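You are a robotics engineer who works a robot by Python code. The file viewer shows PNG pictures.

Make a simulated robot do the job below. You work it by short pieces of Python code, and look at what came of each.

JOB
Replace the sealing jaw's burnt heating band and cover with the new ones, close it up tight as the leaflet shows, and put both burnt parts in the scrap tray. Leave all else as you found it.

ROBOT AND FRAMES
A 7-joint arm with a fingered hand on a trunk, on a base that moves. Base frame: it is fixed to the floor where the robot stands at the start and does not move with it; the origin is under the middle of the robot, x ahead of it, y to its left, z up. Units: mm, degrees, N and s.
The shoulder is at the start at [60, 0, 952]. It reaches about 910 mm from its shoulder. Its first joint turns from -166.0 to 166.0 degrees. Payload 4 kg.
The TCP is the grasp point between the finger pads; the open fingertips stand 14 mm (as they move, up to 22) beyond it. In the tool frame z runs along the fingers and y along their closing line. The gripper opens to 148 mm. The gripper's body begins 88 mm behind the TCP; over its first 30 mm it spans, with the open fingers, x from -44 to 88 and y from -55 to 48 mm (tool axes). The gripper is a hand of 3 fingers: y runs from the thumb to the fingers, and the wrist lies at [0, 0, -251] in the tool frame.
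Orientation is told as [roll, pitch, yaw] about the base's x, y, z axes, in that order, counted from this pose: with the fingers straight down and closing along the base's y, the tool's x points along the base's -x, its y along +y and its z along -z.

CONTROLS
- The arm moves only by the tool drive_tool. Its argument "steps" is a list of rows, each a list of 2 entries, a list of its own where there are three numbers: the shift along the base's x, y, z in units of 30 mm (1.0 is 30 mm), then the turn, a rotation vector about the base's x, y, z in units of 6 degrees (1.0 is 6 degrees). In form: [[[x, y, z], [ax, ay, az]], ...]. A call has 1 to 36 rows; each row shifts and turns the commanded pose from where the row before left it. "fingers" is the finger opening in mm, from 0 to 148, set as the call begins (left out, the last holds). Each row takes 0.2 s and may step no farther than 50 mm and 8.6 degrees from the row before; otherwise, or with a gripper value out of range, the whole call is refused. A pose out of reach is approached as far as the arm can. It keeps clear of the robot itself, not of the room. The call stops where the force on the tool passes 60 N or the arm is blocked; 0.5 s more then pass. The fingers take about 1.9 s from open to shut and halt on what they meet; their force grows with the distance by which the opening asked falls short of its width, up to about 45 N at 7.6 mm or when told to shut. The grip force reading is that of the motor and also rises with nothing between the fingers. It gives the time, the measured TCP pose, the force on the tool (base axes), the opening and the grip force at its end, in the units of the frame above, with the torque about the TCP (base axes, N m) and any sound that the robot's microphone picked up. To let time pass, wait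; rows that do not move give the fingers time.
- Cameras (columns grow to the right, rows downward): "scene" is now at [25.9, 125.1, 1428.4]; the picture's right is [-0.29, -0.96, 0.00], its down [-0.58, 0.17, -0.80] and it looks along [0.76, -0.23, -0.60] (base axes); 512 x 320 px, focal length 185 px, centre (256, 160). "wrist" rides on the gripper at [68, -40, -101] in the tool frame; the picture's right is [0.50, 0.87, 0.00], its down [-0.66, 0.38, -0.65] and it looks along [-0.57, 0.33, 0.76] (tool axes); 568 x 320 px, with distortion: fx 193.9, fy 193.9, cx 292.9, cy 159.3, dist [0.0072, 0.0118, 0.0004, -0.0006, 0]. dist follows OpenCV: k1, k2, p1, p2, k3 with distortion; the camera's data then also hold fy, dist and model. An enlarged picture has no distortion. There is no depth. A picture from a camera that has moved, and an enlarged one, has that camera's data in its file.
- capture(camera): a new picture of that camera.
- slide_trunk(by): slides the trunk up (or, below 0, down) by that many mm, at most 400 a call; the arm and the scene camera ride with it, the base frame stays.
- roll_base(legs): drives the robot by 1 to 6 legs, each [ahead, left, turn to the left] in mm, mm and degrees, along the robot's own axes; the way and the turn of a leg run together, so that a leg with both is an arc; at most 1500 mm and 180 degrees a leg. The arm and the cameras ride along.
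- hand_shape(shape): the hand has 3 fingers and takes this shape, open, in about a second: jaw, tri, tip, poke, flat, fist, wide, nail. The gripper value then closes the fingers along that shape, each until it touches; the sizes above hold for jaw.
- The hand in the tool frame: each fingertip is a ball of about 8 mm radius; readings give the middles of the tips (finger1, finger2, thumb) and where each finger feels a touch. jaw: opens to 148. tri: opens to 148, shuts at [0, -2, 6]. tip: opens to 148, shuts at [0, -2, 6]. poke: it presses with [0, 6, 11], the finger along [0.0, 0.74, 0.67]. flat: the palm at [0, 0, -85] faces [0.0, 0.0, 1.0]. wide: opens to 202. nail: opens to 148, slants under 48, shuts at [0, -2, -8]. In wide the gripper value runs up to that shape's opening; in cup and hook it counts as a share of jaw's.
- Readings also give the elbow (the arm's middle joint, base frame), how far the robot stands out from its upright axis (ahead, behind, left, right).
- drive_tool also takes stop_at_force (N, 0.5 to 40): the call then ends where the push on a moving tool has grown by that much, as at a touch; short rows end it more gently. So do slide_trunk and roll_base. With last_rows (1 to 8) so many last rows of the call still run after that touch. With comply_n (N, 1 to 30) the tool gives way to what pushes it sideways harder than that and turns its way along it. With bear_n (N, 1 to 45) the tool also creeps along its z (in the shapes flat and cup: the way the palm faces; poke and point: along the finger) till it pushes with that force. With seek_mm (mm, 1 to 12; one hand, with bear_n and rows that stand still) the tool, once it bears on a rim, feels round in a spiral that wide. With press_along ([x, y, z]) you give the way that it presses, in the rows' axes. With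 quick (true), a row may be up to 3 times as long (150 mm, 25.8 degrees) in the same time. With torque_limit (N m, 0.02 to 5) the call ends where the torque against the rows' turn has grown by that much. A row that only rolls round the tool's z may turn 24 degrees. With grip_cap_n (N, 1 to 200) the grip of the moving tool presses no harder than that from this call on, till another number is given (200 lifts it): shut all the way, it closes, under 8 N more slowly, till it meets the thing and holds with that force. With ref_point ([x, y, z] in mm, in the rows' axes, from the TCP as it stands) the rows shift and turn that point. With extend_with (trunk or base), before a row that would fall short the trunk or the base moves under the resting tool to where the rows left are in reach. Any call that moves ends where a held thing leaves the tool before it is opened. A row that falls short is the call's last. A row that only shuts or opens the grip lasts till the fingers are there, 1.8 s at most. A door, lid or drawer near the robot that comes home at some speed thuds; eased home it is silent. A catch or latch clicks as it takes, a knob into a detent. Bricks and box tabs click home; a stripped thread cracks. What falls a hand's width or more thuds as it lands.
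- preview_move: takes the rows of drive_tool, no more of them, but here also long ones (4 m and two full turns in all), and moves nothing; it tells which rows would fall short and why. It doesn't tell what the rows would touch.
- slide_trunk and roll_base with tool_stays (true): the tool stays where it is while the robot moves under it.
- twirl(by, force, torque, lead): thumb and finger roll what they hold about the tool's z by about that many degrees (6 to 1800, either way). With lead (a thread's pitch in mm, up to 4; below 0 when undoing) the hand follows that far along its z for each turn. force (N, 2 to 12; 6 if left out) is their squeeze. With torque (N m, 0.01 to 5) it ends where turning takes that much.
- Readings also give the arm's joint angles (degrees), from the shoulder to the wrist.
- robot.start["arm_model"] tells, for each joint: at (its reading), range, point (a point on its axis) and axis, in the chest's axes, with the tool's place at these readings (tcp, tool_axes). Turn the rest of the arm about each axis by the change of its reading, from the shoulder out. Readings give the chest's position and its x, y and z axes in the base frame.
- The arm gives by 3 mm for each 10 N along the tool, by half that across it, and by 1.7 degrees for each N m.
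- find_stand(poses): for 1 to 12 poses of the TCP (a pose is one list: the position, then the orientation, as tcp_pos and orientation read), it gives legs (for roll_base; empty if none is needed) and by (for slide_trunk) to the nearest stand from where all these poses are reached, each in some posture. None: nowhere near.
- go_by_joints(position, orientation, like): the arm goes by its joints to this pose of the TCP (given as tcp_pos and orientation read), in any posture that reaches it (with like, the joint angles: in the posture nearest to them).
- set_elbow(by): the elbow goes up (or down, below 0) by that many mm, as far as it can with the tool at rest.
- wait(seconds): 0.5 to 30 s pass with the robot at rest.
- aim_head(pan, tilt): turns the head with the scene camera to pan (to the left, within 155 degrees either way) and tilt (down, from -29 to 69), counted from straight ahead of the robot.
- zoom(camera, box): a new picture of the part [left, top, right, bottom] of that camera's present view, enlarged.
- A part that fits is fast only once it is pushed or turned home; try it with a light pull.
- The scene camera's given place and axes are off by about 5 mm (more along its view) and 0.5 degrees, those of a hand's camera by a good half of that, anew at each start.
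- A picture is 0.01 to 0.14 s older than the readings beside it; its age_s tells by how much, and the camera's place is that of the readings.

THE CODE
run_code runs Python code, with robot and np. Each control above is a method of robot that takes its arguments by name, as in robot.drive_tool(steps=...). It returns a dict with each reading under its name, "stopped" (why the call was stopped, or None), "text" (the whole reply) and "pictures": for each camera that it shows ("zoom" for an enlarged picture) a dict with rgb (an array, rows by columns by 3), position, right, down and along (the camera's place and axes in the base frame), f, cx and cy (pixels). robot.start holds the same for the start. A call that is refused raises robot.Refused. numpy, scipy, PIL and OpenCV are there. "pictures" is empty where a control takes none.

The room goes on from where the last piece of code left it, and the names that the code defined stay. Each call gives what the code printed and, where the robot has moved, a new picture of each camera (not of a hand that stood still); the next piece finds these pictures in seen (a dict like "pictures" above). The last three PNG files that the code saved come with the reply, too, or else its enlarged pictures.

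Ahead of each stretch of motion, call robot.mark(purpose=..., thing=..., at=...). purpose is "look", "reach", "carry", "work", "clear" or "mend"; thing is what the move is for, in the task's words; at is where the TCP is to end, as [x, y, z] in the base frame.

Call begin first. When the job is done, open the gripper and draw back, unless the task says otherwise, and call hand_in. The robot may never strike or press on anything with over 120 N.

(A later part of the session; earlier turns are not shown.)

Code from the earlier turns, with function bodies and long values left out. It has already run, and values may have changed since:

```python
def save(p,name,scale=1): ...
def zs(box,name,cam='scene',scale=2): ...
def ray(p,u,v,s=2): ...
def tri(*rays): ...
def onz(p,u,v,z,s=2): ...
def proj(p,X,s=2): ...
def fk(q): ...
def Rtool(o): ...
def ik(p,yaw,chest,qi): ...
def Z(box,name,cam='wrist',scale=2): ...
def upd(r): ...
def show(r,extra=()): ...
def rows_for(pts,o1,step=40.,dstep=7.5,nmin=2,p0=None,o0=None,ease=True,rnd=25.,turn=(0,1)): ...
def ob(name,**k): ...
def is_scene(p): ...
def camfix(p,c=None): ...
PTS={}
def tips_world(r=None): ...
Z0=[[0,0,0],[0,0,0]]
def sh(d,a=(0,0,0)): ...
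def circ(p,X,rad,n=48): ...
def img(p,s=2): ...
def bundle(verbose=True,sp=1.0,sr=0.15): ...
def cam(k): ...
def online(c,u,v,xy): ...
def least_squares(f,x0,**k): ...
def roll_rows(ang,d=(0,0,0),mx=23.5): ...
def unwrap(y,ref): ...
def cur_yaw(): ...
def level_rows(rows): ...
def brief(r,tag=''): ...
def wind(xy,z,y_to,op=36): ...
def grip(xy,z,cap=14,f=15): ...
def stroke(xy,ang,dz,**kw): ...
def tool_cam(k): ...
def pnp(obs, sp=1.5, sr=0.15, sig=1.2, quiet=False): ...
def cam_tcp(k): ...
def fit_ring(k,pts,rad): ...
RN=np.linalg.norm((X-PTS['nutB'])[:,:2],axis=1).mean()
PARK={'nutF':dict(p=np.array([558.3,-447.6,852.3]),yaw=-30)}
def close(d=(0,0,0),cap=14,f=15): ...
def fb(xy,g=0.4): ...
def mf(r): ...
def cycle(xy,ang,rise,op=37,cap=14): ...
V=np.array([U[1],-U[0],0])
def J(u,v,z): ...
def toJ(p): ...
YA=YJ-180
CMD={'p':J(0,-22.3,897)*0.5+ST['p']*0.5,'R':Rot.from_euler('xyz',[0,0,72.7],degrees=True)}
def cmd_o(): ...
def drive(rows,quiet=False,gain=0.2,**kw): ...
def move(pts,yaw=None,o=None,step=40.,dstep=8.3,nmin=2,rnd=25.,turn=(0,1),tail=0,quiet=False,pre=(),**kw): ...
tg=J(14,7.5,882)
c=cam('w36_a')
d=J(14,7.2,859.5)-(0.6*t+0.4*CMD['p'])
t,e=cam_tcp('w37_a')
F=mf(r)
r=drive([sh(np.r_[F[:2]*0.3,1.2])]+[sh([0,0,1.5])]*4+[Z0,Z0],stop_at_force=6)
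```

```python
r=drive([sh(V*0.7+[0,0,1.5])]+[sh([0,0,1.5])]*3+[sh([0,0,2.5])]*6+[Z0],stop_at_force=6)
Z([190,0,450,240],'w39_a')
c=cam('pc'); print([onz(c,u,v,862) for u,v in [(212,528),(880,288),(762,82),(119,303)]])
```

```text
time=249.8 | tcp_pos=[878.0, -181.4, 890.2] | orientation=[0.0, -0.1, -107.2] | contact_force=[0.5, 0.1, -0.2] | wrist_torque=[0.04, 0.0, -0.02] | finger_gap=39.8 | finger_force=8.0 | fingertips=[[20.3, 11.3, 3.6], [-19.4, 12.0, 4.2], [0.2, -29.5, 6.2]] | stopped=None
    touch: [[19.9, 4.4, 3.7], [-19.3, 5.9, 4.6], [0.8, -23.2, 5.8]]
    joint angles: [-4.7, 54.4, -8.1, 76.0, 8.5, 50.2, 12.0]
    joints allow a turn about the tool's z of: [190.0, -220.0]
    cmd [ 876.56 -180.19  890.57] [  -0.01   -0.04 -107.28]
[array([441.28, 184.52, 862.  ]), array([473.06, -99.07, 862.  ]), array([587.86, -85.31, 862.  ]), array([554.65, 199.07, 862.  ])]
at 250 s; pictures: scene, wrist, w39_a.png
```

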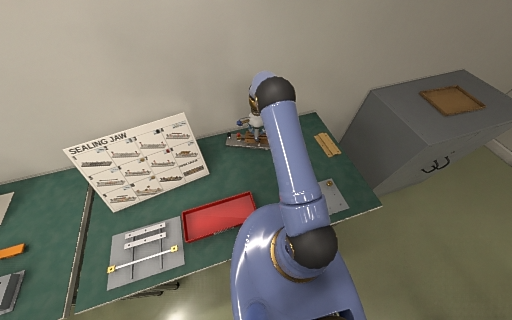

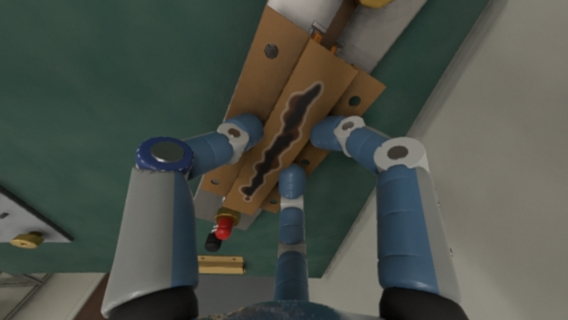

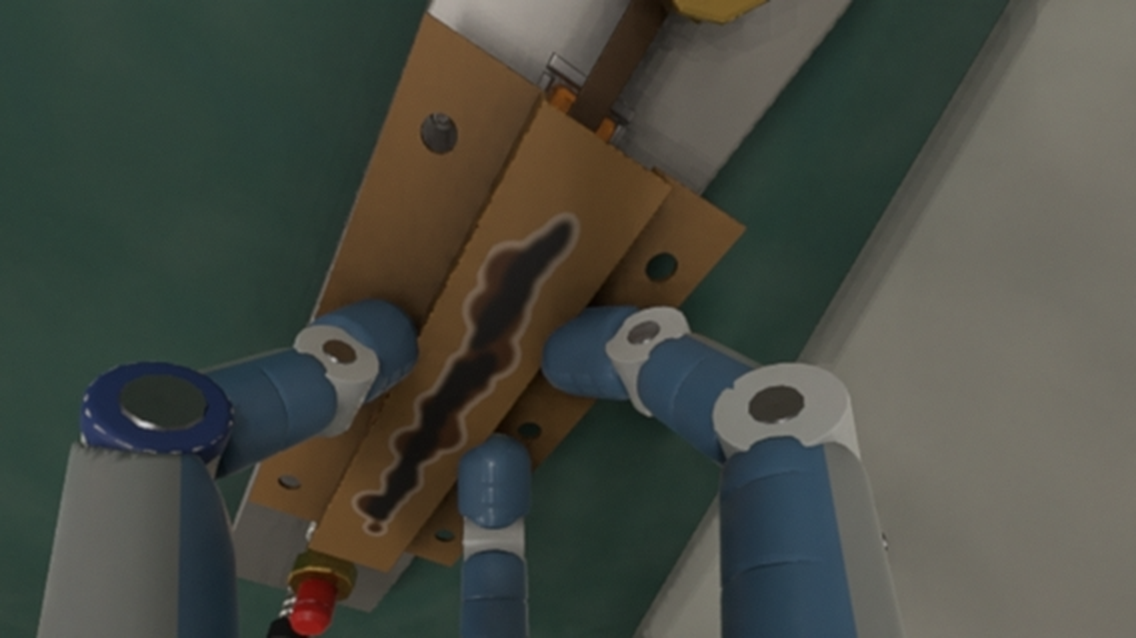

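```python
TC=np.array([514.2,49.8,0]); TA=np.array([np.cos(np.radians(6.5)),np.sin(np.radians(6.5)),0]); TB=np.array([-TA[1],TA[0],0])
tg=TC+19*TA+62*TB+[0,0,886]
robot.mark(purpose='carry',thing='burnt cover',at=[tg[0],tg[1],851])
p=CMD['p']
r=move([[p[0]-3,p[1],932],[640,-30,932],[tg[0]+8,tg[1]-10,920],tg],yaw=-83.5,rnd=40,step=38,tail=5)
Z([130,0,500,260],'w40_a')
```

```text
time=254.3 | tcp_pos=[526.1, 112.7, 887.7] | orientation=[-0.2, 0.1, -83.5] | contact_force=[-0.3, 0.0, -0.3] | wrist_torque=[-0.02, 0.01, 0.0] | finger_gap=39.3 | finger_force=7.9 | fingertips=[[19.8, 10.9, 5.2], [-20.2, 12.0, 5.8], [0.2, -29.5, 6.2]] | stopped=None
    touch: [[20.2, 5.5, 5.1], [-19.7, 5.7, 4.7], [0.1, -22.8, 5.9]]
    joint angles: [-54.5, 31.3, -0.8, 126.3, 1.4, 22.5, 46.2]
    joints allow a turn about the tool's z of: [180.0, -280.0]
    cmd [526.07 113.42 886.25] [ -0.03   0.01 -83.5 ]
at 254 s; pictures: scene, wrist, w40_a.png
```

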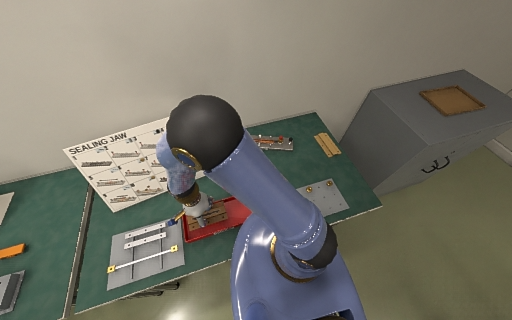

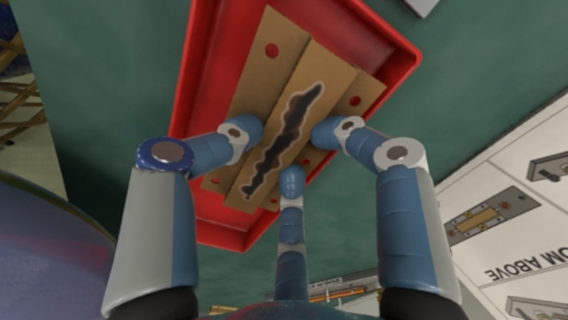

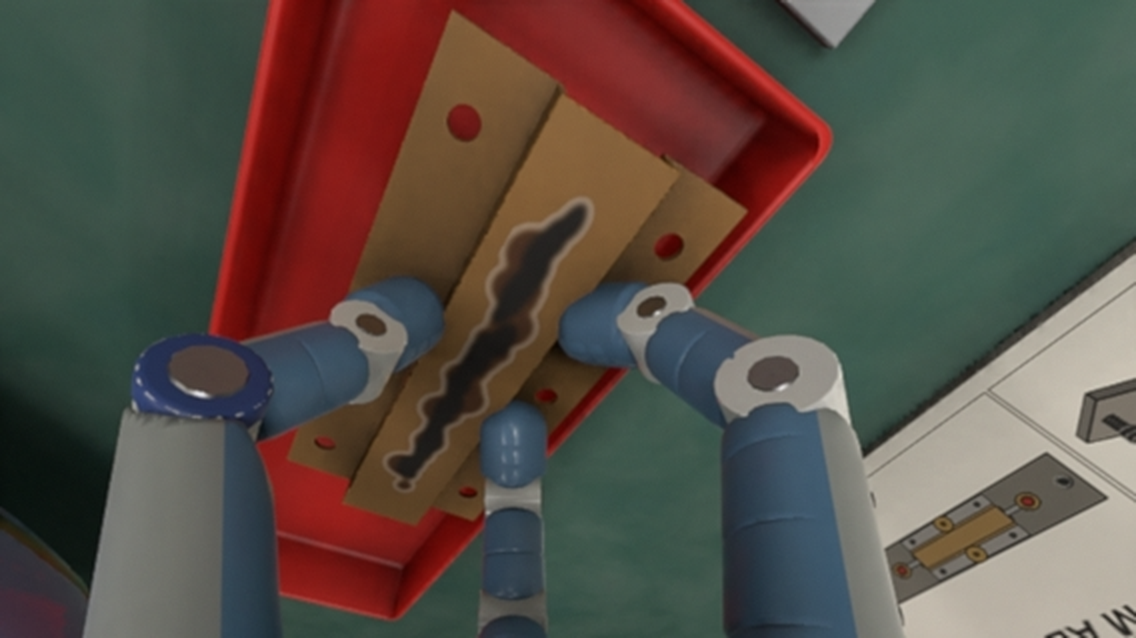

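```python
c=cam('w40_a')
def toT(p): d=p-TC; return np.array([d@TA,d@TB,p[2]])
print('rim',[toT(onz(c,u,v,862)) for u,v in [(826,137),(396,612),(700,282),(245,200)]])
print('floor',[toT(onz(c,u,v,833)) for u,v in [(767,120),(402,567)]])
print('cover',[toT(onz(c,u,v,871)) for u,v in [(747,211),(454,9),(289,458),(478,521)]])
r=drive([sh([0,0,-8])]*3+[sh([0,0,-4])]+[sh([0,0,-1.5])]*9+[Z0],stop_at_force=2.5)
```

```text
rim [array([ 55.04, 144.19, 862.  ]), array([  53.63, -131.54,  862.  ]), array([ 56.1 , 102.41, 862.  ]), array([-58.57,  62.96, 862.  ])]
floor [array([ 55.05, 141.59, 833.  ]), array([  53.37, -136.24,  833.  ])]
cover [array([ 46.92, 123.8 , 871.  ]), array([-28.39, 123.54, 871.  ]), array([-26.56, -18.15, 871.  ]), array([ 48.49, -19.22, 871.  ])]
time=257.4 | tcp_pos=[525.5, 114.0, 851.0] | orientation=[-0.2, 0.0, -83.5] | contact_force=[0.9, 0.2, 1.1] | wrist_torque=[0.03, 0.03, -0.02] | finger_gap=39.1 | finger_force=8.0 | fingertips=[[19.8, 10.9, 5.2], [-20.2, 12.0, 5.8], [0.2, -29.5, 6.2]] | stopped=stopped in row 11: the force on the tool changed by as much as was asked; the commanded pose now lies on the row's line, as far along as the tool got
    touch: [[20.3, 5.9, 4.8], [-19.3, 5.5, 5.8], [0.3, -23.0, 5.3]]
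    joint angles: [-54.3, 37.3, -0.6, 125.5, 1.6, 17.3, 46.0]
    joints allow a turn about the tool's z of: [180.0, -280.0]
    stopped in row 11: the force on the tool changed by as much as was asked; the commanded pose now lies on the row's line, as far along as the tool got
    cmd [525.5 114.  851. ] [ -0.03   0.01 -83.5 ]
at 257 s; pictures: scene, wrist
```

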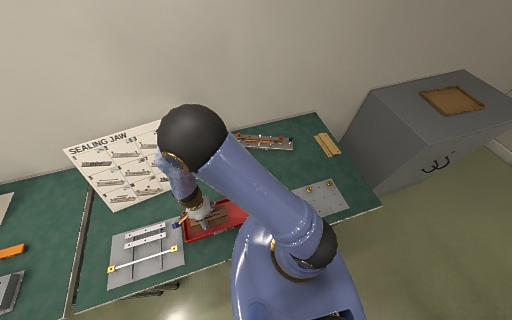

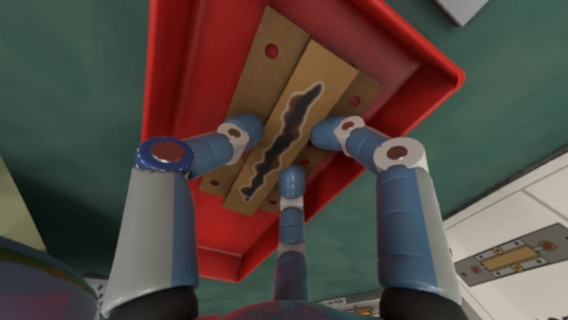

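```python
robot.mark(purpose='clear',thing='burnt cover',at=[525,114,900])
r=drive([Z0,Z0,sh([0,0,4]),sh([0,0,10]),sh([0,0,16])],fingers=52,quiet=True); brief(r)
tL=J(108,0.2,0)[:2]; tR=J(-107.6,0.1,0)[:2]
robot.mark(purpose='reach',thing='left red cap',at=[tL[0],tL[1],892])
p=CMD['p']
r=move([[p[0]+10,p[1]-15,935],[650,-40,940],[tL[0]-8,tL[1],945],[tL[0],tL[1],912]],yaw=-60,rnd=35,step=42,tail=5,fingers=30)
Z([220,70,370,200],'w41_a'); Z([60,60,300,260],'w41_b')
```

```text
t 259.6 p [524.5 112.8 880.5] o [ -0.1   0.1 -83.5] F [0.5 0.7 0.3] Tz 0.01 gap 52.6 0.1  []
time=263.4 | tcp_pos=[899.0, -87.1, 912.4] | orientation=[-0.3, 0.2, -59.9] | contact_force=[0.4, 0.0, 0.3] | wrist_torque=[0.01, -0.02, -0.05] | finger_gap=29.5 | finger_force=0.1 | fingertips=[[20.1, 12.0, 6.4], [-19.6, 10.9, 6.3], [0.2, -23.5, 7.2]] | stopped=None
    joint angles: [-7.3, 56.9, 3.0, 66.0, -2.9, 57.5, -19.4]
    joints allow a turn about the tool's z of: [220.0, -180.0]
    cmd [897.47 -87.55 912.06] [ -0.05   0.03 -59.98]
at 263 s; pictures: scene, wrist, w41_a.png, w41_b.png
```

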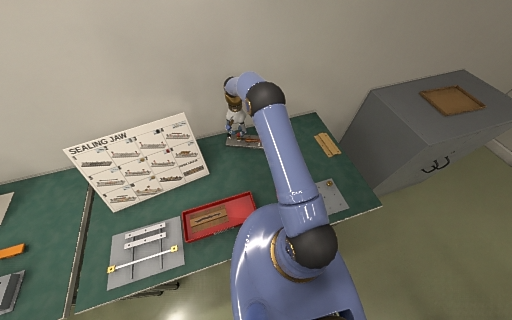

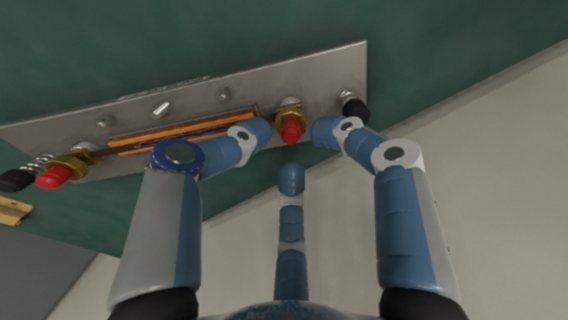

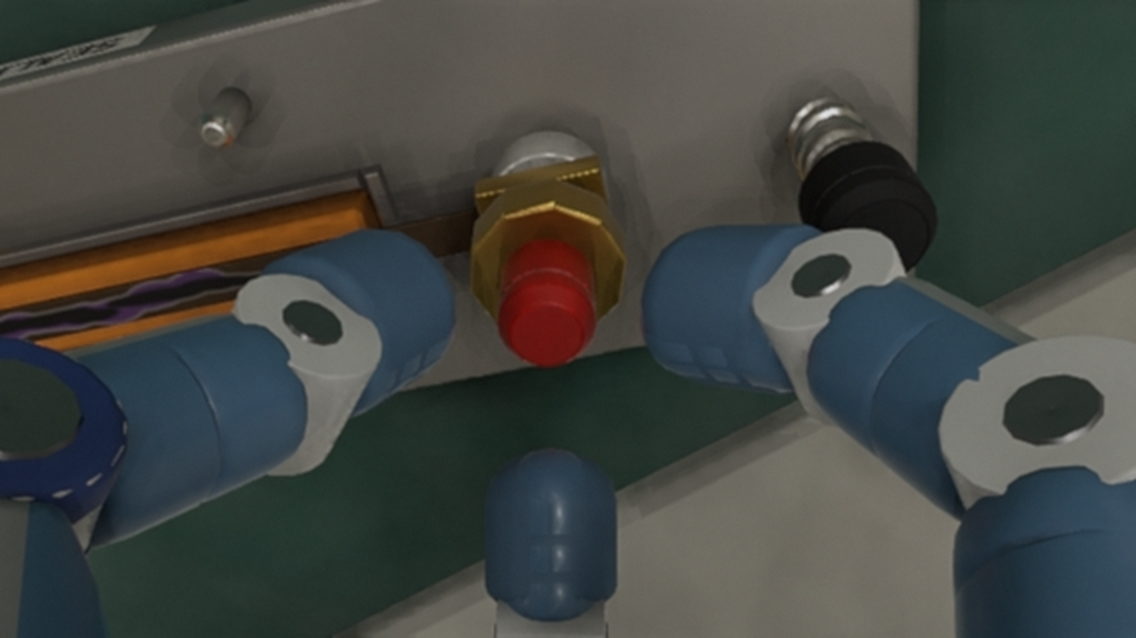

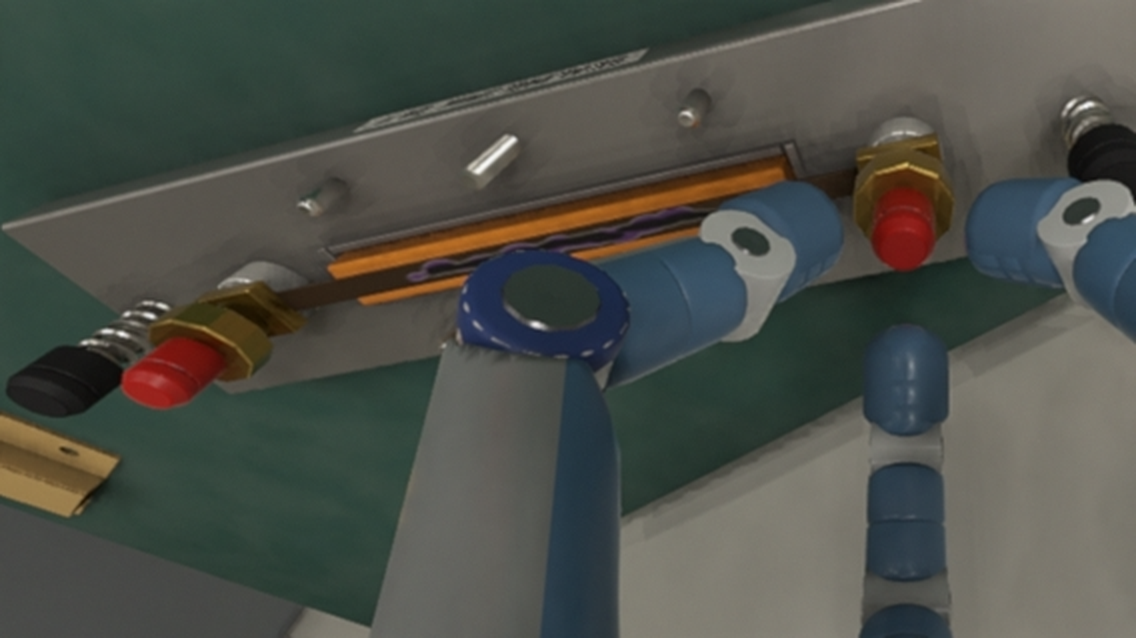

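```python
ob('pinFL',w41_a=(213,134),w41_b=(686,119)); ob('pinFR',w41_b=(304,208)); ob('studF',w41_b=(474,177)); ob('baseFR',w41_b=(2,228)); ob('capL',w41_a=(548,336)); ob('capR',w41_b=(144,391)); ob('baseBR',w41_b=(231,393)); ob('covH1',w41_b=(70,451))
bundle(False)
for k in ('pinFL','pinFR','pinBL','pinBR','studF','studB','capL','capR','baseFL','baseFR','baseBR'): print(k,toJ(PTS[k]))
c=cam('w41_a'); t,e=cam_tcp('w41_a'); print(toJ(t),e)
x,er=fit_ring('w41_a',[(471,257),(497,219),(552,201),(607,221),(626,261),(614,301),(477,298)],RN); print('nut rim',toJ(x),er)
print('cap dia',np.linalg.norm(onz(c,499,315,890)-onz(c,596,315,890)))
cl=PTS['capL']; dcam=(c['position']-cl); dcam[2]=0; dcam/=np.linalg.norm(dcam)
print('cap bottom z',online(c,549,239,cl+dcam*7.2),'groove',online(c,548,268,cl+dcam*7.2))
```

```text
cal {'w': array([ 1.32, -4.11,  1.46,  0.04, -0.15,  0.28]), 's': array([-1.17,  4.17, -2.66, -0.4 ,  0.08, -0.03])} sd [0.45 0.38 0.33 0.08 0.09 0.09] rms 0.8102594735845342
s_jaw [ 0.19  0.13 -0.2 ] [ 0.03 -0.01 -0.03]
w0_jaw [ 0.75 -0.04 -0.07] [ 0.01 -0.01 -0.02]
w1_a [0.02 0.53 0.06] [-0.    0.05  0.02]
s_cov [-0.08  0.08 -0.  ] [ 0.02  0.   -0.01]
pw1 [0.41 0.29 0.32] [ 0.05  0.07 -0.01]
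ps1 [-0.68  0.03  0.05] [ 0.03  0.04 -0.  ]
pa [ 0.27 -0.16 -0.07] [-0.05  0.01  0.02]
w2_a [-0.13 -0.67  0.59] [-0.09 -0.09 -0.04]
w5_wall [0.26 0.49 1.32] [0.08 0.06 0.1 ]
w8_b [-0.39  0.06 -0.69] [-0.08 -0.02 -0.04]
w10_b [-0.29 -0.43 -0.97] [-0.05  0.02 -0.09]
w15_c [-0.6   0.04  0.59] [0.02 0.05 0.02]
w17_b [-0.64 -0.44 -0.64] [ 0.04 -0.06  0.06]
w21_a [ 0.57 -0.29 -0.12] [-0.   -0.03 -0.01]
s_rest [ 0.04  0.06 -0.06] [-0.02 -0.01  0.03]
w28_a [ 0.44  0.59 -0.08] [-0.08 -0.05 -0.13]
w41_a [-0.14 -0.26 -0.05] [-0.04  0.13  0.07]
[(('capR', 'w41_b'), [2.4, 3.4])]
pinFL [ 57.93 -28.37 858.15]
pinFR [-58.07 -28.28 858.46]
pinBL [ 58.06  28.34 857.3 ]
pinBR [-57.76  28.19 857.8 ]
studF [  0.58 -28.28 865.89]
studB [  0.27  28.09 866.68]
capL [108.26   0.26 892.55]
capR [-107.45   -0.19  893.88]
baseFL [173.7  -39.62 844.03]
baseFR [-173.78  -39.16  844.4 ]
baseBR [-174.16   39.26  844.62]
[108.94   0.83 911.84] [ -0.45   0.24 -59.84]
nut rim [107.55   1.98 870.81] [ 0.05 -0.33 -0.13  0.39  0.12 -0.37  0.24]
cap dia 14.466407905279755
cap bottom z [891.08 -83.82 876.17] groove [891.04 -83.87 885.03]
at 263 s; pictures: none, as the robot has not moved
```

```python
d=np.r_[PTS['capL'][:2],892.0]-(0.6*t+0.4*CMD['p']); print(d)
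r=drive([sh([d[0],d[1],d[2]*0.3])]+[sh([0,0,d[2]*w]) for w in (0.3,0.2,0.12,0.08)],quiet=True,fingers=26); brief(r)
r=close(cap=16,f=4); show(r)
robot.mark(purpose='work',thing='left red cap (pull off)',at=[tL[0],tL[1],915])
F=mf(r)
r=drive([sh(np.r_[F[:2]*0.2,1.2])]+[sh([0,0,1.2])]*9+[sh([0,0,2.5])]*4+[Z0],stop_at_force=13)
Z([220,70,370,200],'w42_a')
```

```text
[ -0.5   -0.23 -19.93]
 t 264.7 p [896.1 -86.5 892. ] o [ -0.3   0.2 -59.9] F [-0.2  0.1  0.2] Tz 0.0 gap 26.4 0.0  []
time=266.5 | tcp_pos=[896.2, -86.8, 892.4] | orientation=[0.0, 0.4, -59.8] | contact_force=[-0.9, -1.2, 0.1] | wrist_torque=[0.11, -0.09, 0.01] | finger_gap=9.9 | finger_force=15.9 | fingertips=[[12.9, 7.7, 6.0], [-11.0, 6.8, 5.0], [0.8, -11.8, 5.9]] | stopped=None
    mean force: [-0.02, -0.22, 0.46]
    touch: [[8.8, 9.4, 14.3], [-8.8, 7.4, 14.5], [0.9, -6.9, 5.8]]
    joint angles: [-7.1, 58.5, 3.1, 66.7, -2.9, 54.9, -19.7]
    joints allow a turn about the tool's z of: [220.0, -180.0]
time=268.3 | tcp_pos=[896.7, -88.0, 892.4] | orientation=[0.0, 0.3, -59.8] | contact_force=[-0.9, -0.8, -3.2] | wrist_torque=[0.11, -0.09, 0.08] | finger_gap=9.9 | finger_force=15.9 | fingertips=[[12.9, 7.7, 6.0], [-10.4, 6.2, 5.7], [0.8, -11.8, 5.9]] | stopped=stopped in row 7: the force on the tool changed by as much as was asked; the commanded pose now lies on the row's line, as far along as the tool got
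    touch: [[9.6, 9.3, 13.5], [-7.8, 7.5, 13.6], [1.5, -7.6, 5.1]]
    joint angles: [-7.1, 58.5, 3.1, 66.6, -2.9, 55.0, -19.7]
    joints allow a turn about the tool's z of: [220.0, -180.0]
    stopped in row 7: the force on the tool changed by as much as was asked; the commanded pose now lies on the row's line, as far along as the tool got
    cmd [896.7 -88.  892.4] [ -0.08   0.13 -59.93]
at 268 s; pictures: scene, wrist, w42_a.png
```

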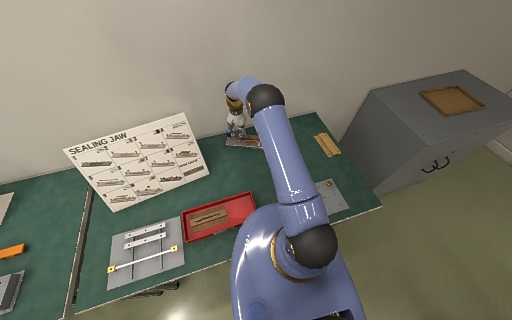

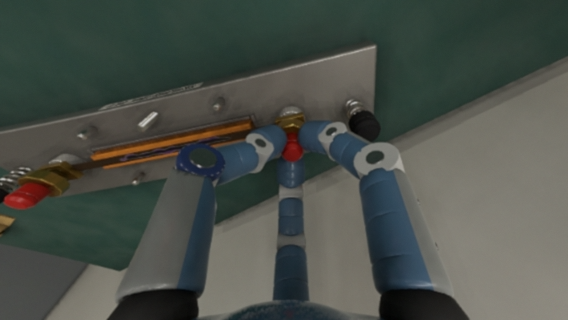

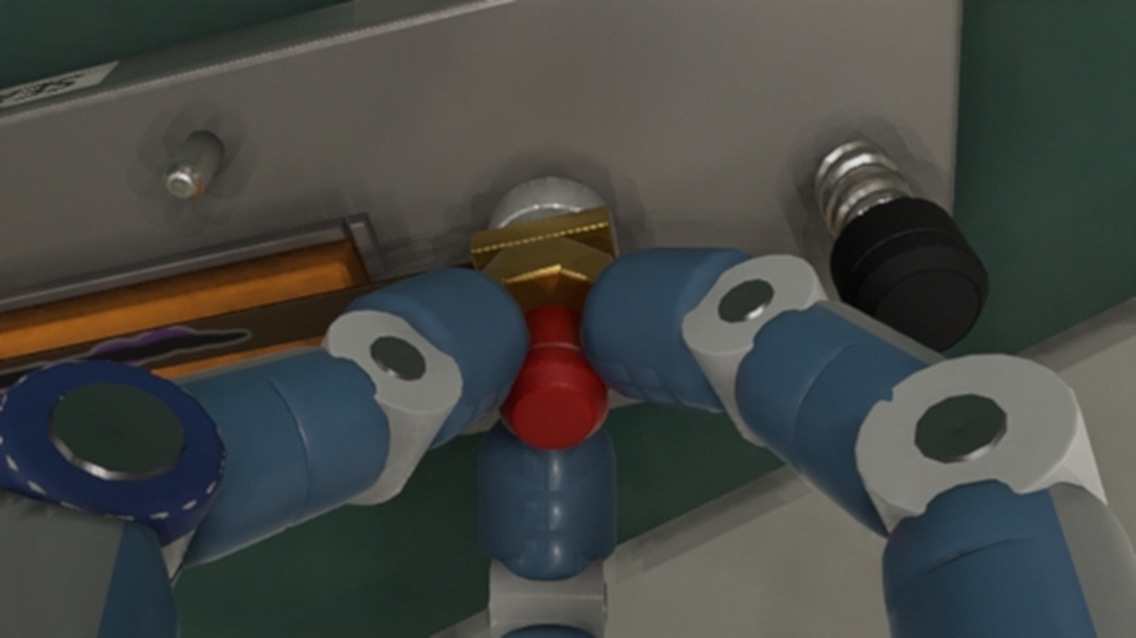

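```python
robot.mark(purpose='mend',thing='left red cap (grip higher)',at=[tL[0],tL[1],894.5])
r=drive([Z0,sh([0,0.5,1.3]),sh([0,0,1.0])],fingers=22,quiet=True); brief(r)
r=close(cap=16,f=4); show(r)
tz=[t_[2] for t_ in r.get('touch',[]) if t_ is not None and not isinstance(t_,str)] if 'touch' in r else None; print(r.get('touch'))
```

```text
t 270.0 p [897.6 -86.7 894.9] o [ -0.1   0.2 -59.8] F [-0.2 -1.1  1.1] Tz 0.0 gap 23.9 0.1  []
time=271.6 | tcp_pos=[897.4, -87.1, 894.6] | orientation=[-0.2, 0.2, -59.8] | contact_force=[-1.1, -1.4, 0.0] | wrist_torque=[-0.02, 0.0, 0.03] | finger_gap=11.5 | finger_force=11.7 | fingertips=[[10.8, 6.7, 5.0], [-9.6, 5.7, 5.6], [-0.6, -12.5, 5.7]] | stopped=None
    mean force: [-0.28, -0.66, 0.1]
    touch: [[7.2, 4.3, 5.5], [-6.6, 3.4, 4.9], [0.3, -7.9, 6.2]]
    joint angles: [-7.2, 58.5, 3.0, 66.2, -3.0, 55.6, -19.5]
    joints allow a turn about the tool's z of: [220.0, -180.0]
[[7.2, 4.3, 5.5], [-6.6, 3.4, 4.9], [0.3, -7.9, 6.2]]
at 272 s; pictures: scene, wrist
```

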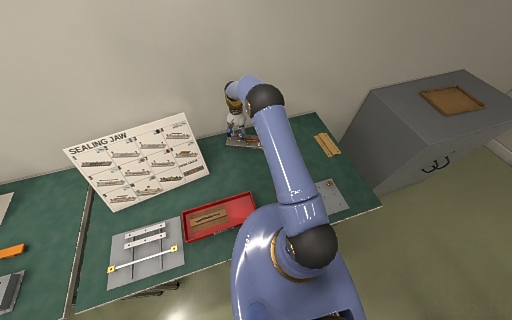

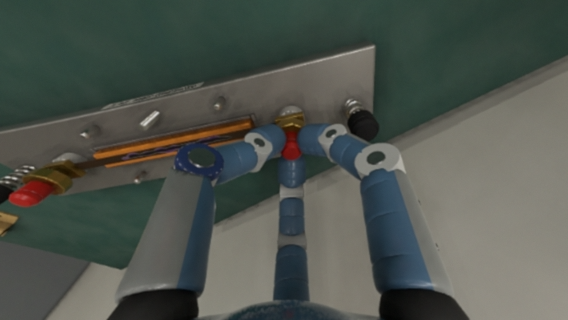

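```python
robot.mark(purpose='work',thing='left red cap (pull off)',at=[tL[0],tL[1],915])
r=drive([Z0]+[sh([0,0,1.2])]*9+[sh([0,0,2.5])]*4+[Z0],stop_at_force=14)
Z([220,70,370,200],'w43_a')
```

```text
time=275.0 | tcp_pos=[896.9, -86.4, 915.7] | orientation=[-0.1, 0.2, -59.8] | contact_force=[0.3, -0.1, 1.0] | wrist_torque=[0.0, 0.0, 0.02] | finger_gap=10.6 | finger_force=11.0 | fingertips=[[11.4, 6.9, 4.9], [-8.8, 7.3, 5.3], [-0.3, -12.3, 5.4]] | stopped=None
    touch: [[8.5, 3.5, 5.4], [-4.2, 3.9, 5.3], [1.3, -7.1, 5.6]]
    joint angles: [-7.2, 56.4, 3.1, 66.2, -2.9, 57.6, -19.5]
    joints allow a turn about the tool's z of: [220.0, -180.0]
    heard: pop
    cmd [896.97 -87.11 915.55] [ -0.1    0.16 -59.87]
at 275 s; pictures: scene, wrist, w43_a.png
```

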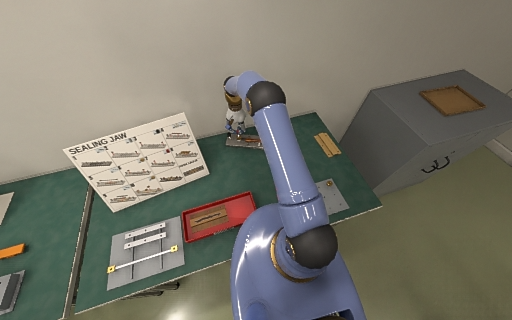

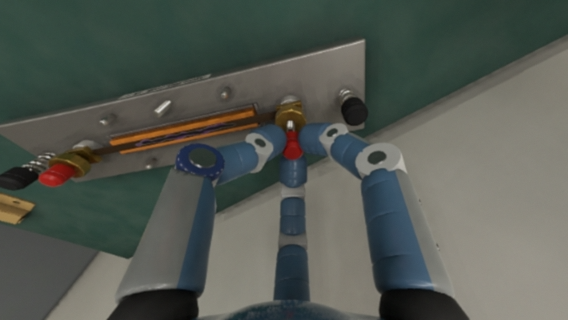

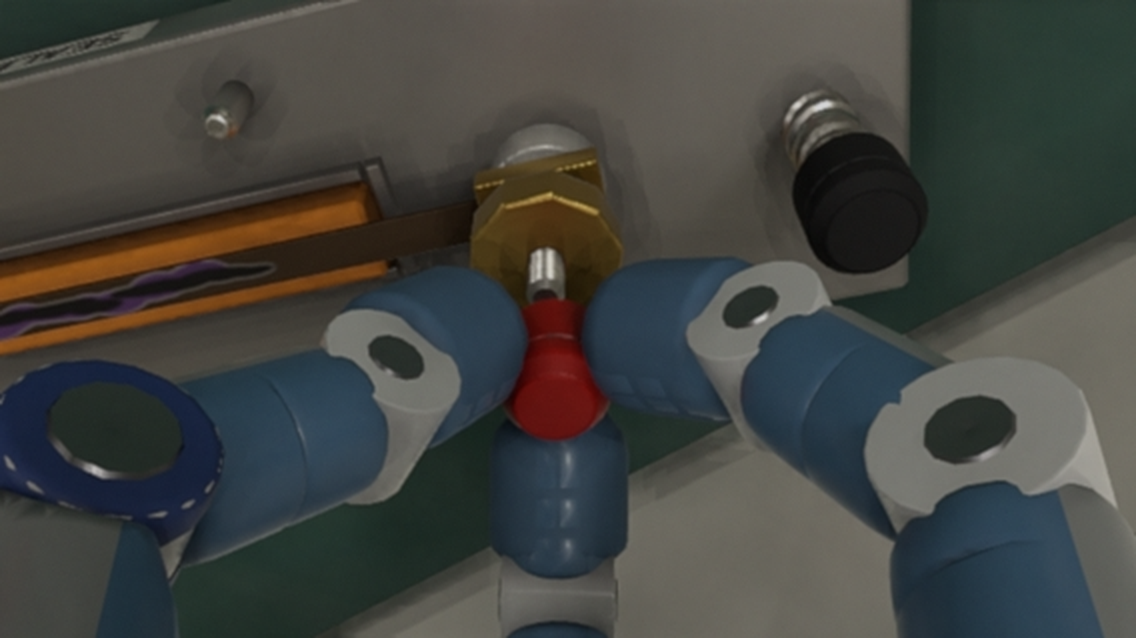

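```python
pnp([('w43_a',(216,125),'pinFL')],quiet=True)
t,e=cam_tcp('w43_a'); c=cam('w43_a'); R=Rtool(e)
for dz in (1,2,3): print(dz,R.T@(onz(c,556,408,t[2]-dz)-t))
print('stud top',online(c,546,298,PTS['capL']),'nut top',online(c,546,262,PTS['capL']))
pg=PTS['peg7']
robot.mark(purpose='carry',thing='left red cap',at=[pg[0],pg[1],853])
p=CMD['p']
r=move([[p[0]-5,p[1]-3,945],[700,-280,935],[pg[0]+8,pg[1]+6,912],[pg[0],pg[1],872]],yaw=-10,rnd=35,step=42,tail=8)
Z([250,110,340,180],'w44_b'); Z([150,0,470,180],'w44_c')
```

```text
1 [ 1.45 -0.35  1.01]
2 [0.75 0.05 2.  ]
3 [0.05 0.45 3.  ]
stud top [897.27 -87.49 885.39] nut top [897.23 -87.56 874.29]
time=279.6 | tcp_pos=[509.2, -451.0, 870.5] | orientation=[-0.1, 0.1, -10.1] | contact_force=[1.0, 0.1, -0.2] | wrist_torque=[0.01, 0.04, 0.03] | finger_gap=10.7 | finger_force=11.2 | fingertips=[[12.1, 7.6, 4.8], [-8.8, 7.3, 5.3], [-0.8, -12.3, 5.3]] | stopped=None
    touch: [[6.9, 4.5, 5.0], [-5.0, 4.5, 4.3], [1.5, -7.4, 4.6]]
    joint angles: [62.8, 32.1, 9.7, 131.8, -17.9, 17.4, -117.1]
    joints allow a turn about the tool's z of: [360.0, -100.0]
    cmd [ 509.3  -451.53  871.77] [ -0.01   0.02 -10.01]
at 280 s; pictures: scene, wrist, w44_b.png, w44_c.png
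```

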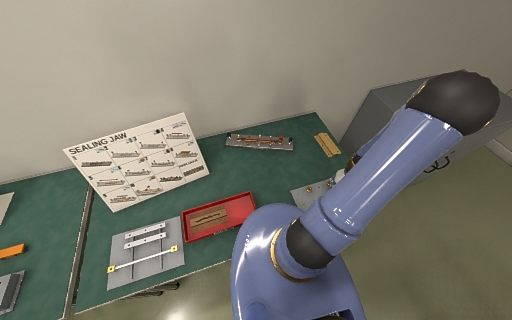

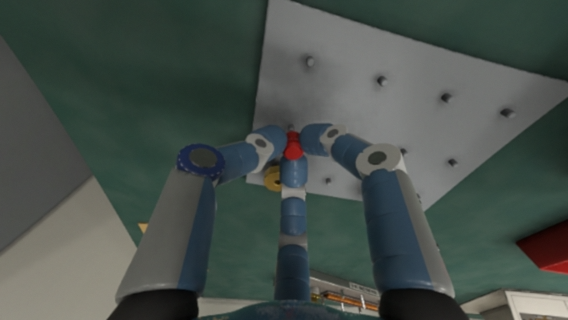

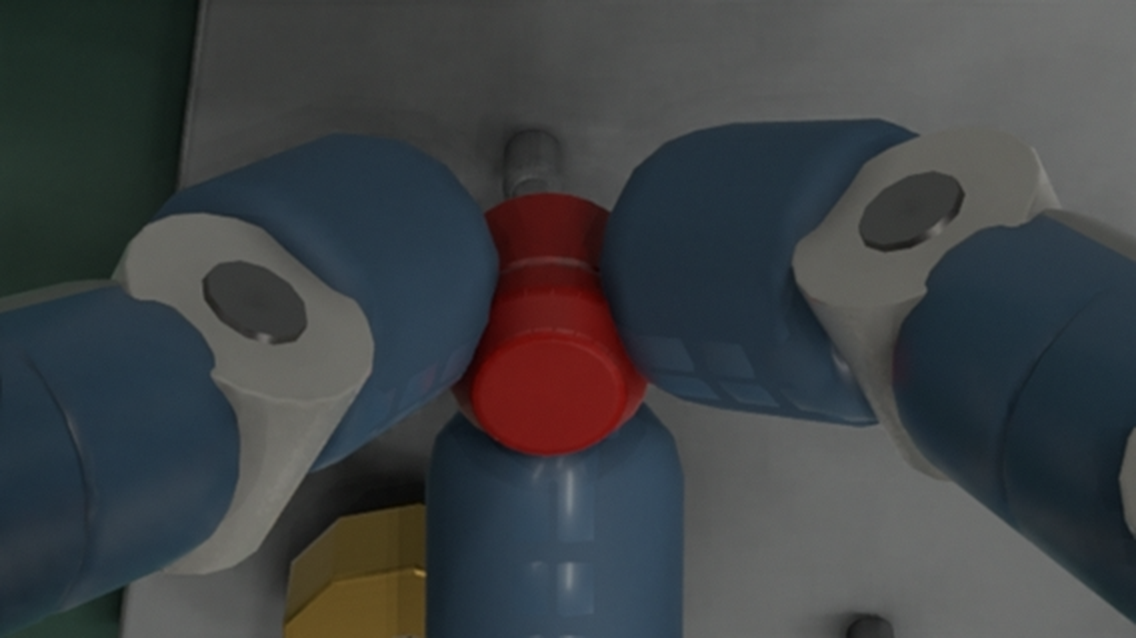

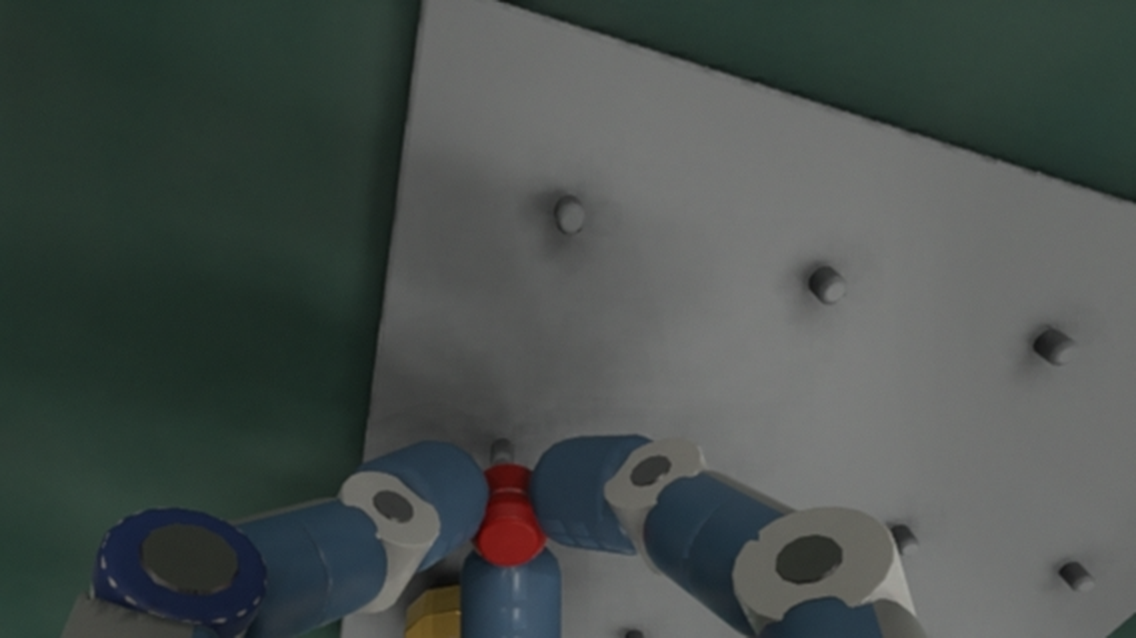

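```python
ob('peg11',w0_peg=(414,171),ps1=(743,308),w44_c=(570,219)); ob('peg10',w0_peg=(560,242),ps1=(632,348),w44_c=(833,291)); ob('peg9',w0_peg=(692,305),ps1=(516,389),w44_c=(1064,353))
ob('peg4',w44_c=(1084,584)); ob('peg7',w44_b=(531,192))
import io,contextlib
def qbundle():
    b=io.StringIO()
    with contextlib.redirect_stdout(b): bundle(False)
    L=b.getvalue().strip().split('\n'); print(L[0]); print(L[-2]); print(L[-1])
qbundle()
for k in ('peg2','peg6','peg7','peg10','peg11'): print(k,PTS[k])
t,e=cam_tcp('w44_b'); c=cam('w44_b'); print(t,e,CMD['p'])
for dz in (1,2,3): 
    z=t[2]-dz; x=onz(c,548,395,z); print(dz,x,np.linalg.norm(onz(c,472,395,z)-onz(c,625,395,z)),'need',(PTS['peg7']-x)[:2])
x=onz(c,548,395,t[2]-2.5); dc=c['position']-x; dc[2]=0; dc/=np.linalg.norm(dc); print('bottom',online(c,547,193,x+dc*7.2))
c5=cam('w5_b'); print('top disc dia',np.linalg.norm(onz(c5,712,490,892.6)-onz(c5,812,448,892.6)))
```

```text
cal {'w': array([ 1.31, -4.11,  1.46,  0.04, -0.15,  0.28]), 's': array([-1.24,  4.12, -2.67, -0.4 ,  0.08, -0.03])} sd [0.45 0.38 0.33 0.08 0.09 0.09] rms 0.7908254090000022
w44_b [-0.25 -0.1  -0.1 ] [ 0.01  0.02 -0.03]
[(('capR', 'w41_b'), [2.4, 3.4])]
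peg2 [ 554.18 -397.02  840.07]
peg6 [ 504.3  -401.91  840.27]
peg7 [ 509.37 -451.59  840.58]
peg10 [ 454.73 -406.9   840.48]
peg11 [ 459.66 -456.47  840.31]
[ 509.35 -450.74  870.11] [ -0.11   0.18 -10.08] [ 509.3  -451.53  871.77]
1 [ 507.93 -450.64  869.11] 10.99541170734081 need [ 1.44 -0.95]
2 [ 508.69 -450.37  868.11] 11.10657463196877 need [ 0.68 -1.22]
3 [ 509.45 -450.09  867.11] 11.21773755659675 need [-0.08 -1.49]
bottom [ 502.31 -452.7   851.74]
top disc dia 9.692722816086395
at 280 s; pictures: none, as the robot has not moved
```

```python
def lower(dxy,fast,slow,f=2.5,st=1.3):
    n1=max(1,int(np.ceil(fast/4.5))); n2=int(np.ceil(slow/st))
    rows=[sh([dxy[0],dxy[1],-fast/n1])]+[sh([0,0,-fast/n1])]*(n1-1)+[sh([0,0,-slow/n2])]*n2+[Z0]
    return drive(rows,stop_at_force=f)
r=lower([0.45,-1.1],8,13)
```

```text
time=282.7 | tcp_pos=[509.8, -452.0, 851.3] | orientation=[-0.2, 0.1, -10.1] | contact_force=[0.3, -0.1, 0.4] | wrist_torque=[-0.02, -0.02, -0.03] | finger_gap=10.7 | finger_force=11.5 | fingertips=[[10.1, 8.6, 4.3], [-8.8, 7.3, 5.3], [-0.8, -12.3, 5.3]] | stopped=None
    touch: [[6.5, 4.2, 5.3], [-4.7, 4.9, 4.9], [0.9, -6.6, 4.5]]
    joint angles: [61.2, 35.6, 7.8, 131.0, -19.1, 14.6, -116.0]
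    joints allow a turn about the tool's z of: [360.0, -100.0]
    cmd [ 509.76 -452.51  850.88] [ -0.05   0.03 -10.03]
at 283 s; pictures: scene, wrist
```

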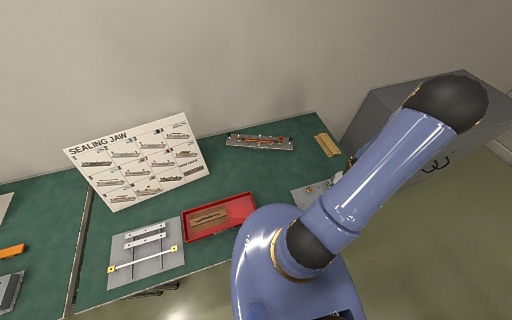

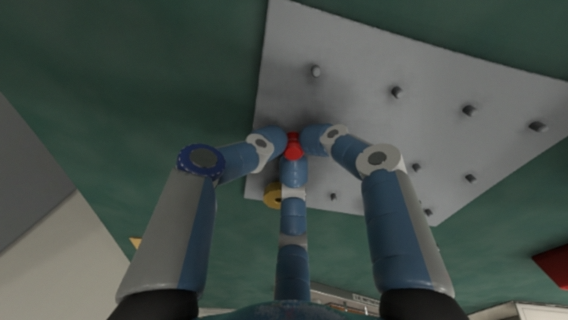

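```python
PARK['capL']=dict(p=np.array([509.7,-452.2,851.2]),yaw=-10)
robot.mark(purpose='clear',thing='left red cap',at=[510,-452,890])
r=drive([Z0,Z0,sh([0,0,4]),sh([0,0,10]),sh([0,0,16])],fingers=28,quiet=True); brief(r)
Z([200,60,400,200],'w45_a')
tR=PTS['capR'][:2].copy(); tL=PTS['capL'][:2].copy()
robot.mark(purpose='reach',thing='right red cap',at=[tR[0],tR[1],895])
p=CMD['p']
r=move([[p[0]+15,p[1]+5,935],[tR[0]-15,tR[1]-6,945],[tR[0],tR[1],910]],yaw=-50,rnd=35,step=42,tail=6)
Z([220,60,480,200],'w46_a')
```

```text
t 284.9 p [ 511.2 -452.9  881.8] o [ -0.3   0.1 -10.1] F [ 0.7  1.4 -0.3] Tz 0.02 gap 29.0 0.0  []
time=288.7 | tcp_pos=[832.8, -295.3, 909.6] | orientation=[0.0, -0.2, -50.0] | contact_force=[-0.1, -0.9, 0.1] | wrist_torque=[0.02, 0.0, -0.03] | finger_gap=29.0 | finger_force=0.0 | fingertips=[[18.9, 11.1, 6.5], [-18.2, 11.4, 6.1], [0.1, -21.1, 6.6]] | stopped=None
    joint angles: [17.1, 47.4, 6.9, 86.0, -7.1, 46.9, -47.4]
    joints allow a turn about the tool's z of: [260.0, -160.0]
    cmd [ 832.96 -293.57  909.94] [  0.    -0.03 -50.  ]
at 289 s; pictures: scene, wrist, w45_a.png, w46_a.png
```

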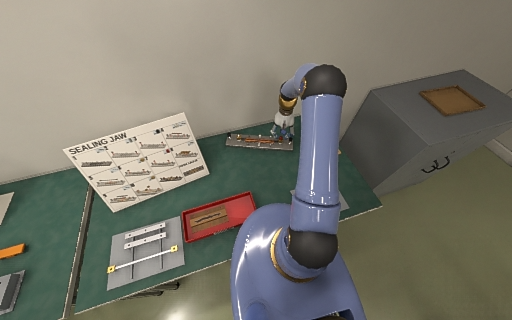

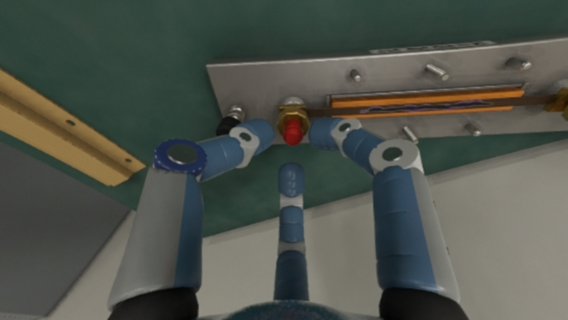

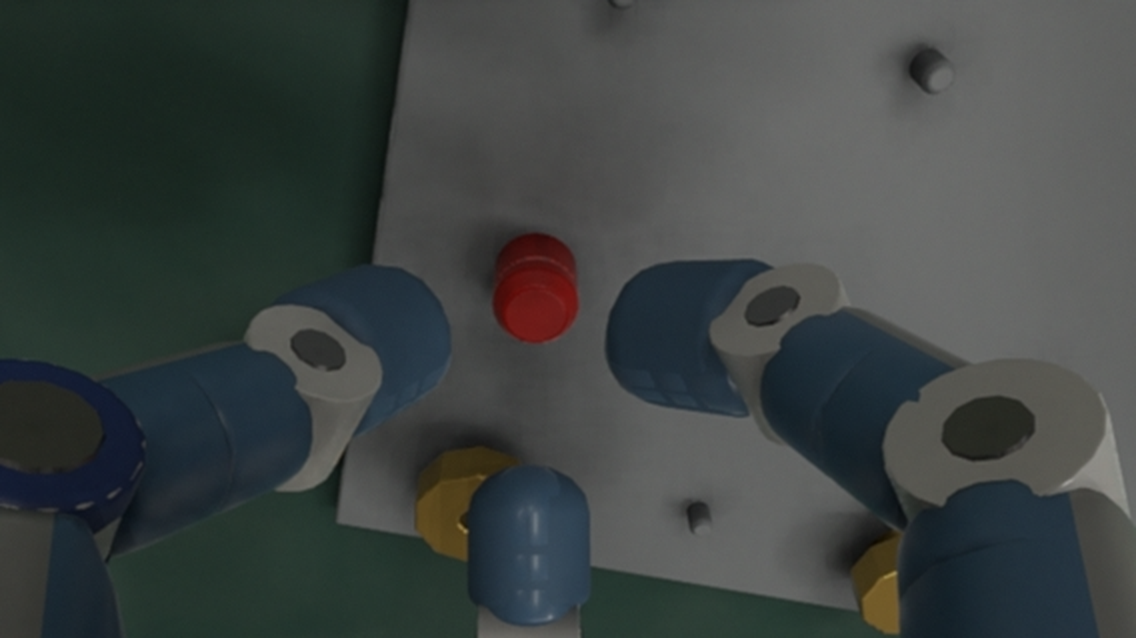

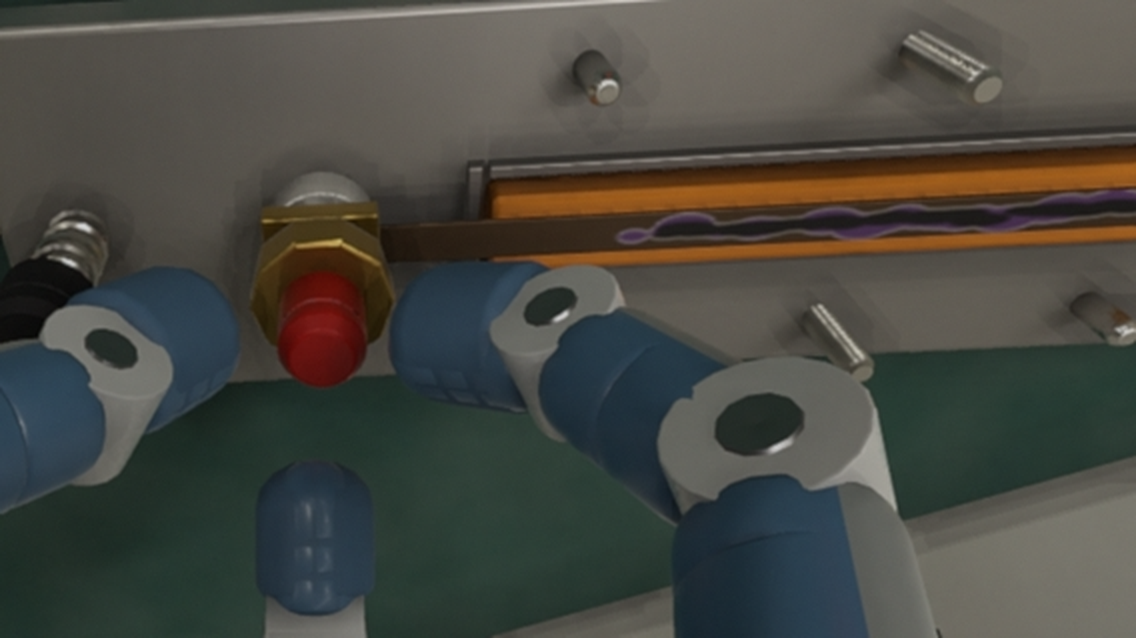

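```python
ob('pinFR',w46_a=(607,92)); ob('studF',w46_a=(988,89)); ob('studB',w46_a=(863,371)); ob('pinBL',w46_a=(1128,337)); ob('capR',w46_a=(322,361))
qbundle()
t,e=cam_tcp('w46_a'); print(t,e,PTS['capR'],toJ(PTS['capR']))
tR=PTS['capR'][:2].copy()
d=np.r_[tR,894.8]-(0.6*t+0.4*CMD['p']); print(d)
r=drive([sh([d[0],d[1],d[2]*0.35])]+[sh([0,0,d[2]*w]) for w in (0.3,0.2,0.15)],quiet=True,fingers=25); brief(r)
r=close(cap=16,f=4); show(r)
if max(t_[2] for t_ in r['touch'])<9:
    robot.mark(purpose='work',thing='right red cap (pull off)',at=[tR[0],tR[1],915])
    r=drive([sh(np.r_[mf(r)[:2]*0.2,0.6])]+[sh([0,0,1.2])]*8+[sh([0,0,2.5])]*4+[Z0],stop_at_force=14)
Z([220,70,370,200],'w47_a')
```

```text
cal {'w': array([ 1.44, -4.06,  1.5 ,  0.02, -0.18,  0.29]), 's': array([-1.28,  4.05, -2.65, -0.39,  0.09, -0.01])} sd [0.43 0.35 0.3  0.08 0.08 0.08] rms 0.8010984146794589
w46_a [0.19 0.77 0.06] [-0.06 -0.   -0.02]
[(('capR', 'w41_b'), [2.3, 3.3])]
[ 833.72 -294.86  910.32] [ -0.12  -0.12 -50.06] [ 832.98 -293.6   893.97] [-107.75   -0.1   893.97]
[ -0.44   0.74 -15.37]
 t 290.0 p [ 833.9 -293.9  893. ] o [  0.   -0.2 -50. ] F [ 0.4 -0.1  0.2] Tz 0.03 gap 25.2 0.0  []
time=292.4 | tcp_pos=[833.7, -293.8, 892.5] | orientation=[-0.1, -0.1, -50.0] | contact_force=[-1.3, 1.2, -3.7] | wrist_torque=[-0.05, -0.01, 0.01] | finger_gap=11.3 | finger_force=15.4 | fingertips=[[11.1, 5.6, 5.9], [-11.6, 5.8, 5.0], [-1.4, -13.5, 3.9]] | stopped=None
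    mean force: [-0.35, 0.48, -0.32]
    touch: [[6.9, 4.0, 5.0], [-6.1, 4.2, 4.9], [0.3, -6.2, 4.9]]
    joint angles: [16.8, 49.1, 6.6, 86.2, -7.3, 45.1, -47.1]
    joints allow a turn about the tool's z of: [260.0, -160.0]
time=296.0 | tcp_pos=[831.6, -293.3, 913.6] | orientation=[0.0, -0.2, -50.0] | contact_force=[0.6, -0.1, -1.7] | wrist_torque=[0.0, -0.01, 0.01] | finger_gap=12.2 | finger_force=11.4 | fingertips=[[11.1, 5.6, 5.9], [-11.6, 5.8, 5.0], [0.6, -11.6, 4.5]] | stopped=None
    touch: [[7.0, 4.4, 4.9], [-6.4, 4.6, 5.4], [1.0, -6.9, 3.9]]
    joint angles: [17.1, 46.8, 6.9, 86.3, -7.1, 47.2, -47.3]
    joints allow a turn about the tool's z of: [260.0, -160.0]
    heard: pop
    cmd [ 832.65 -293.14  914.  ] [ -0.02  -0.1  -50.  ]
at 296 s; pictures: scene, wrist, w47_a.png
```

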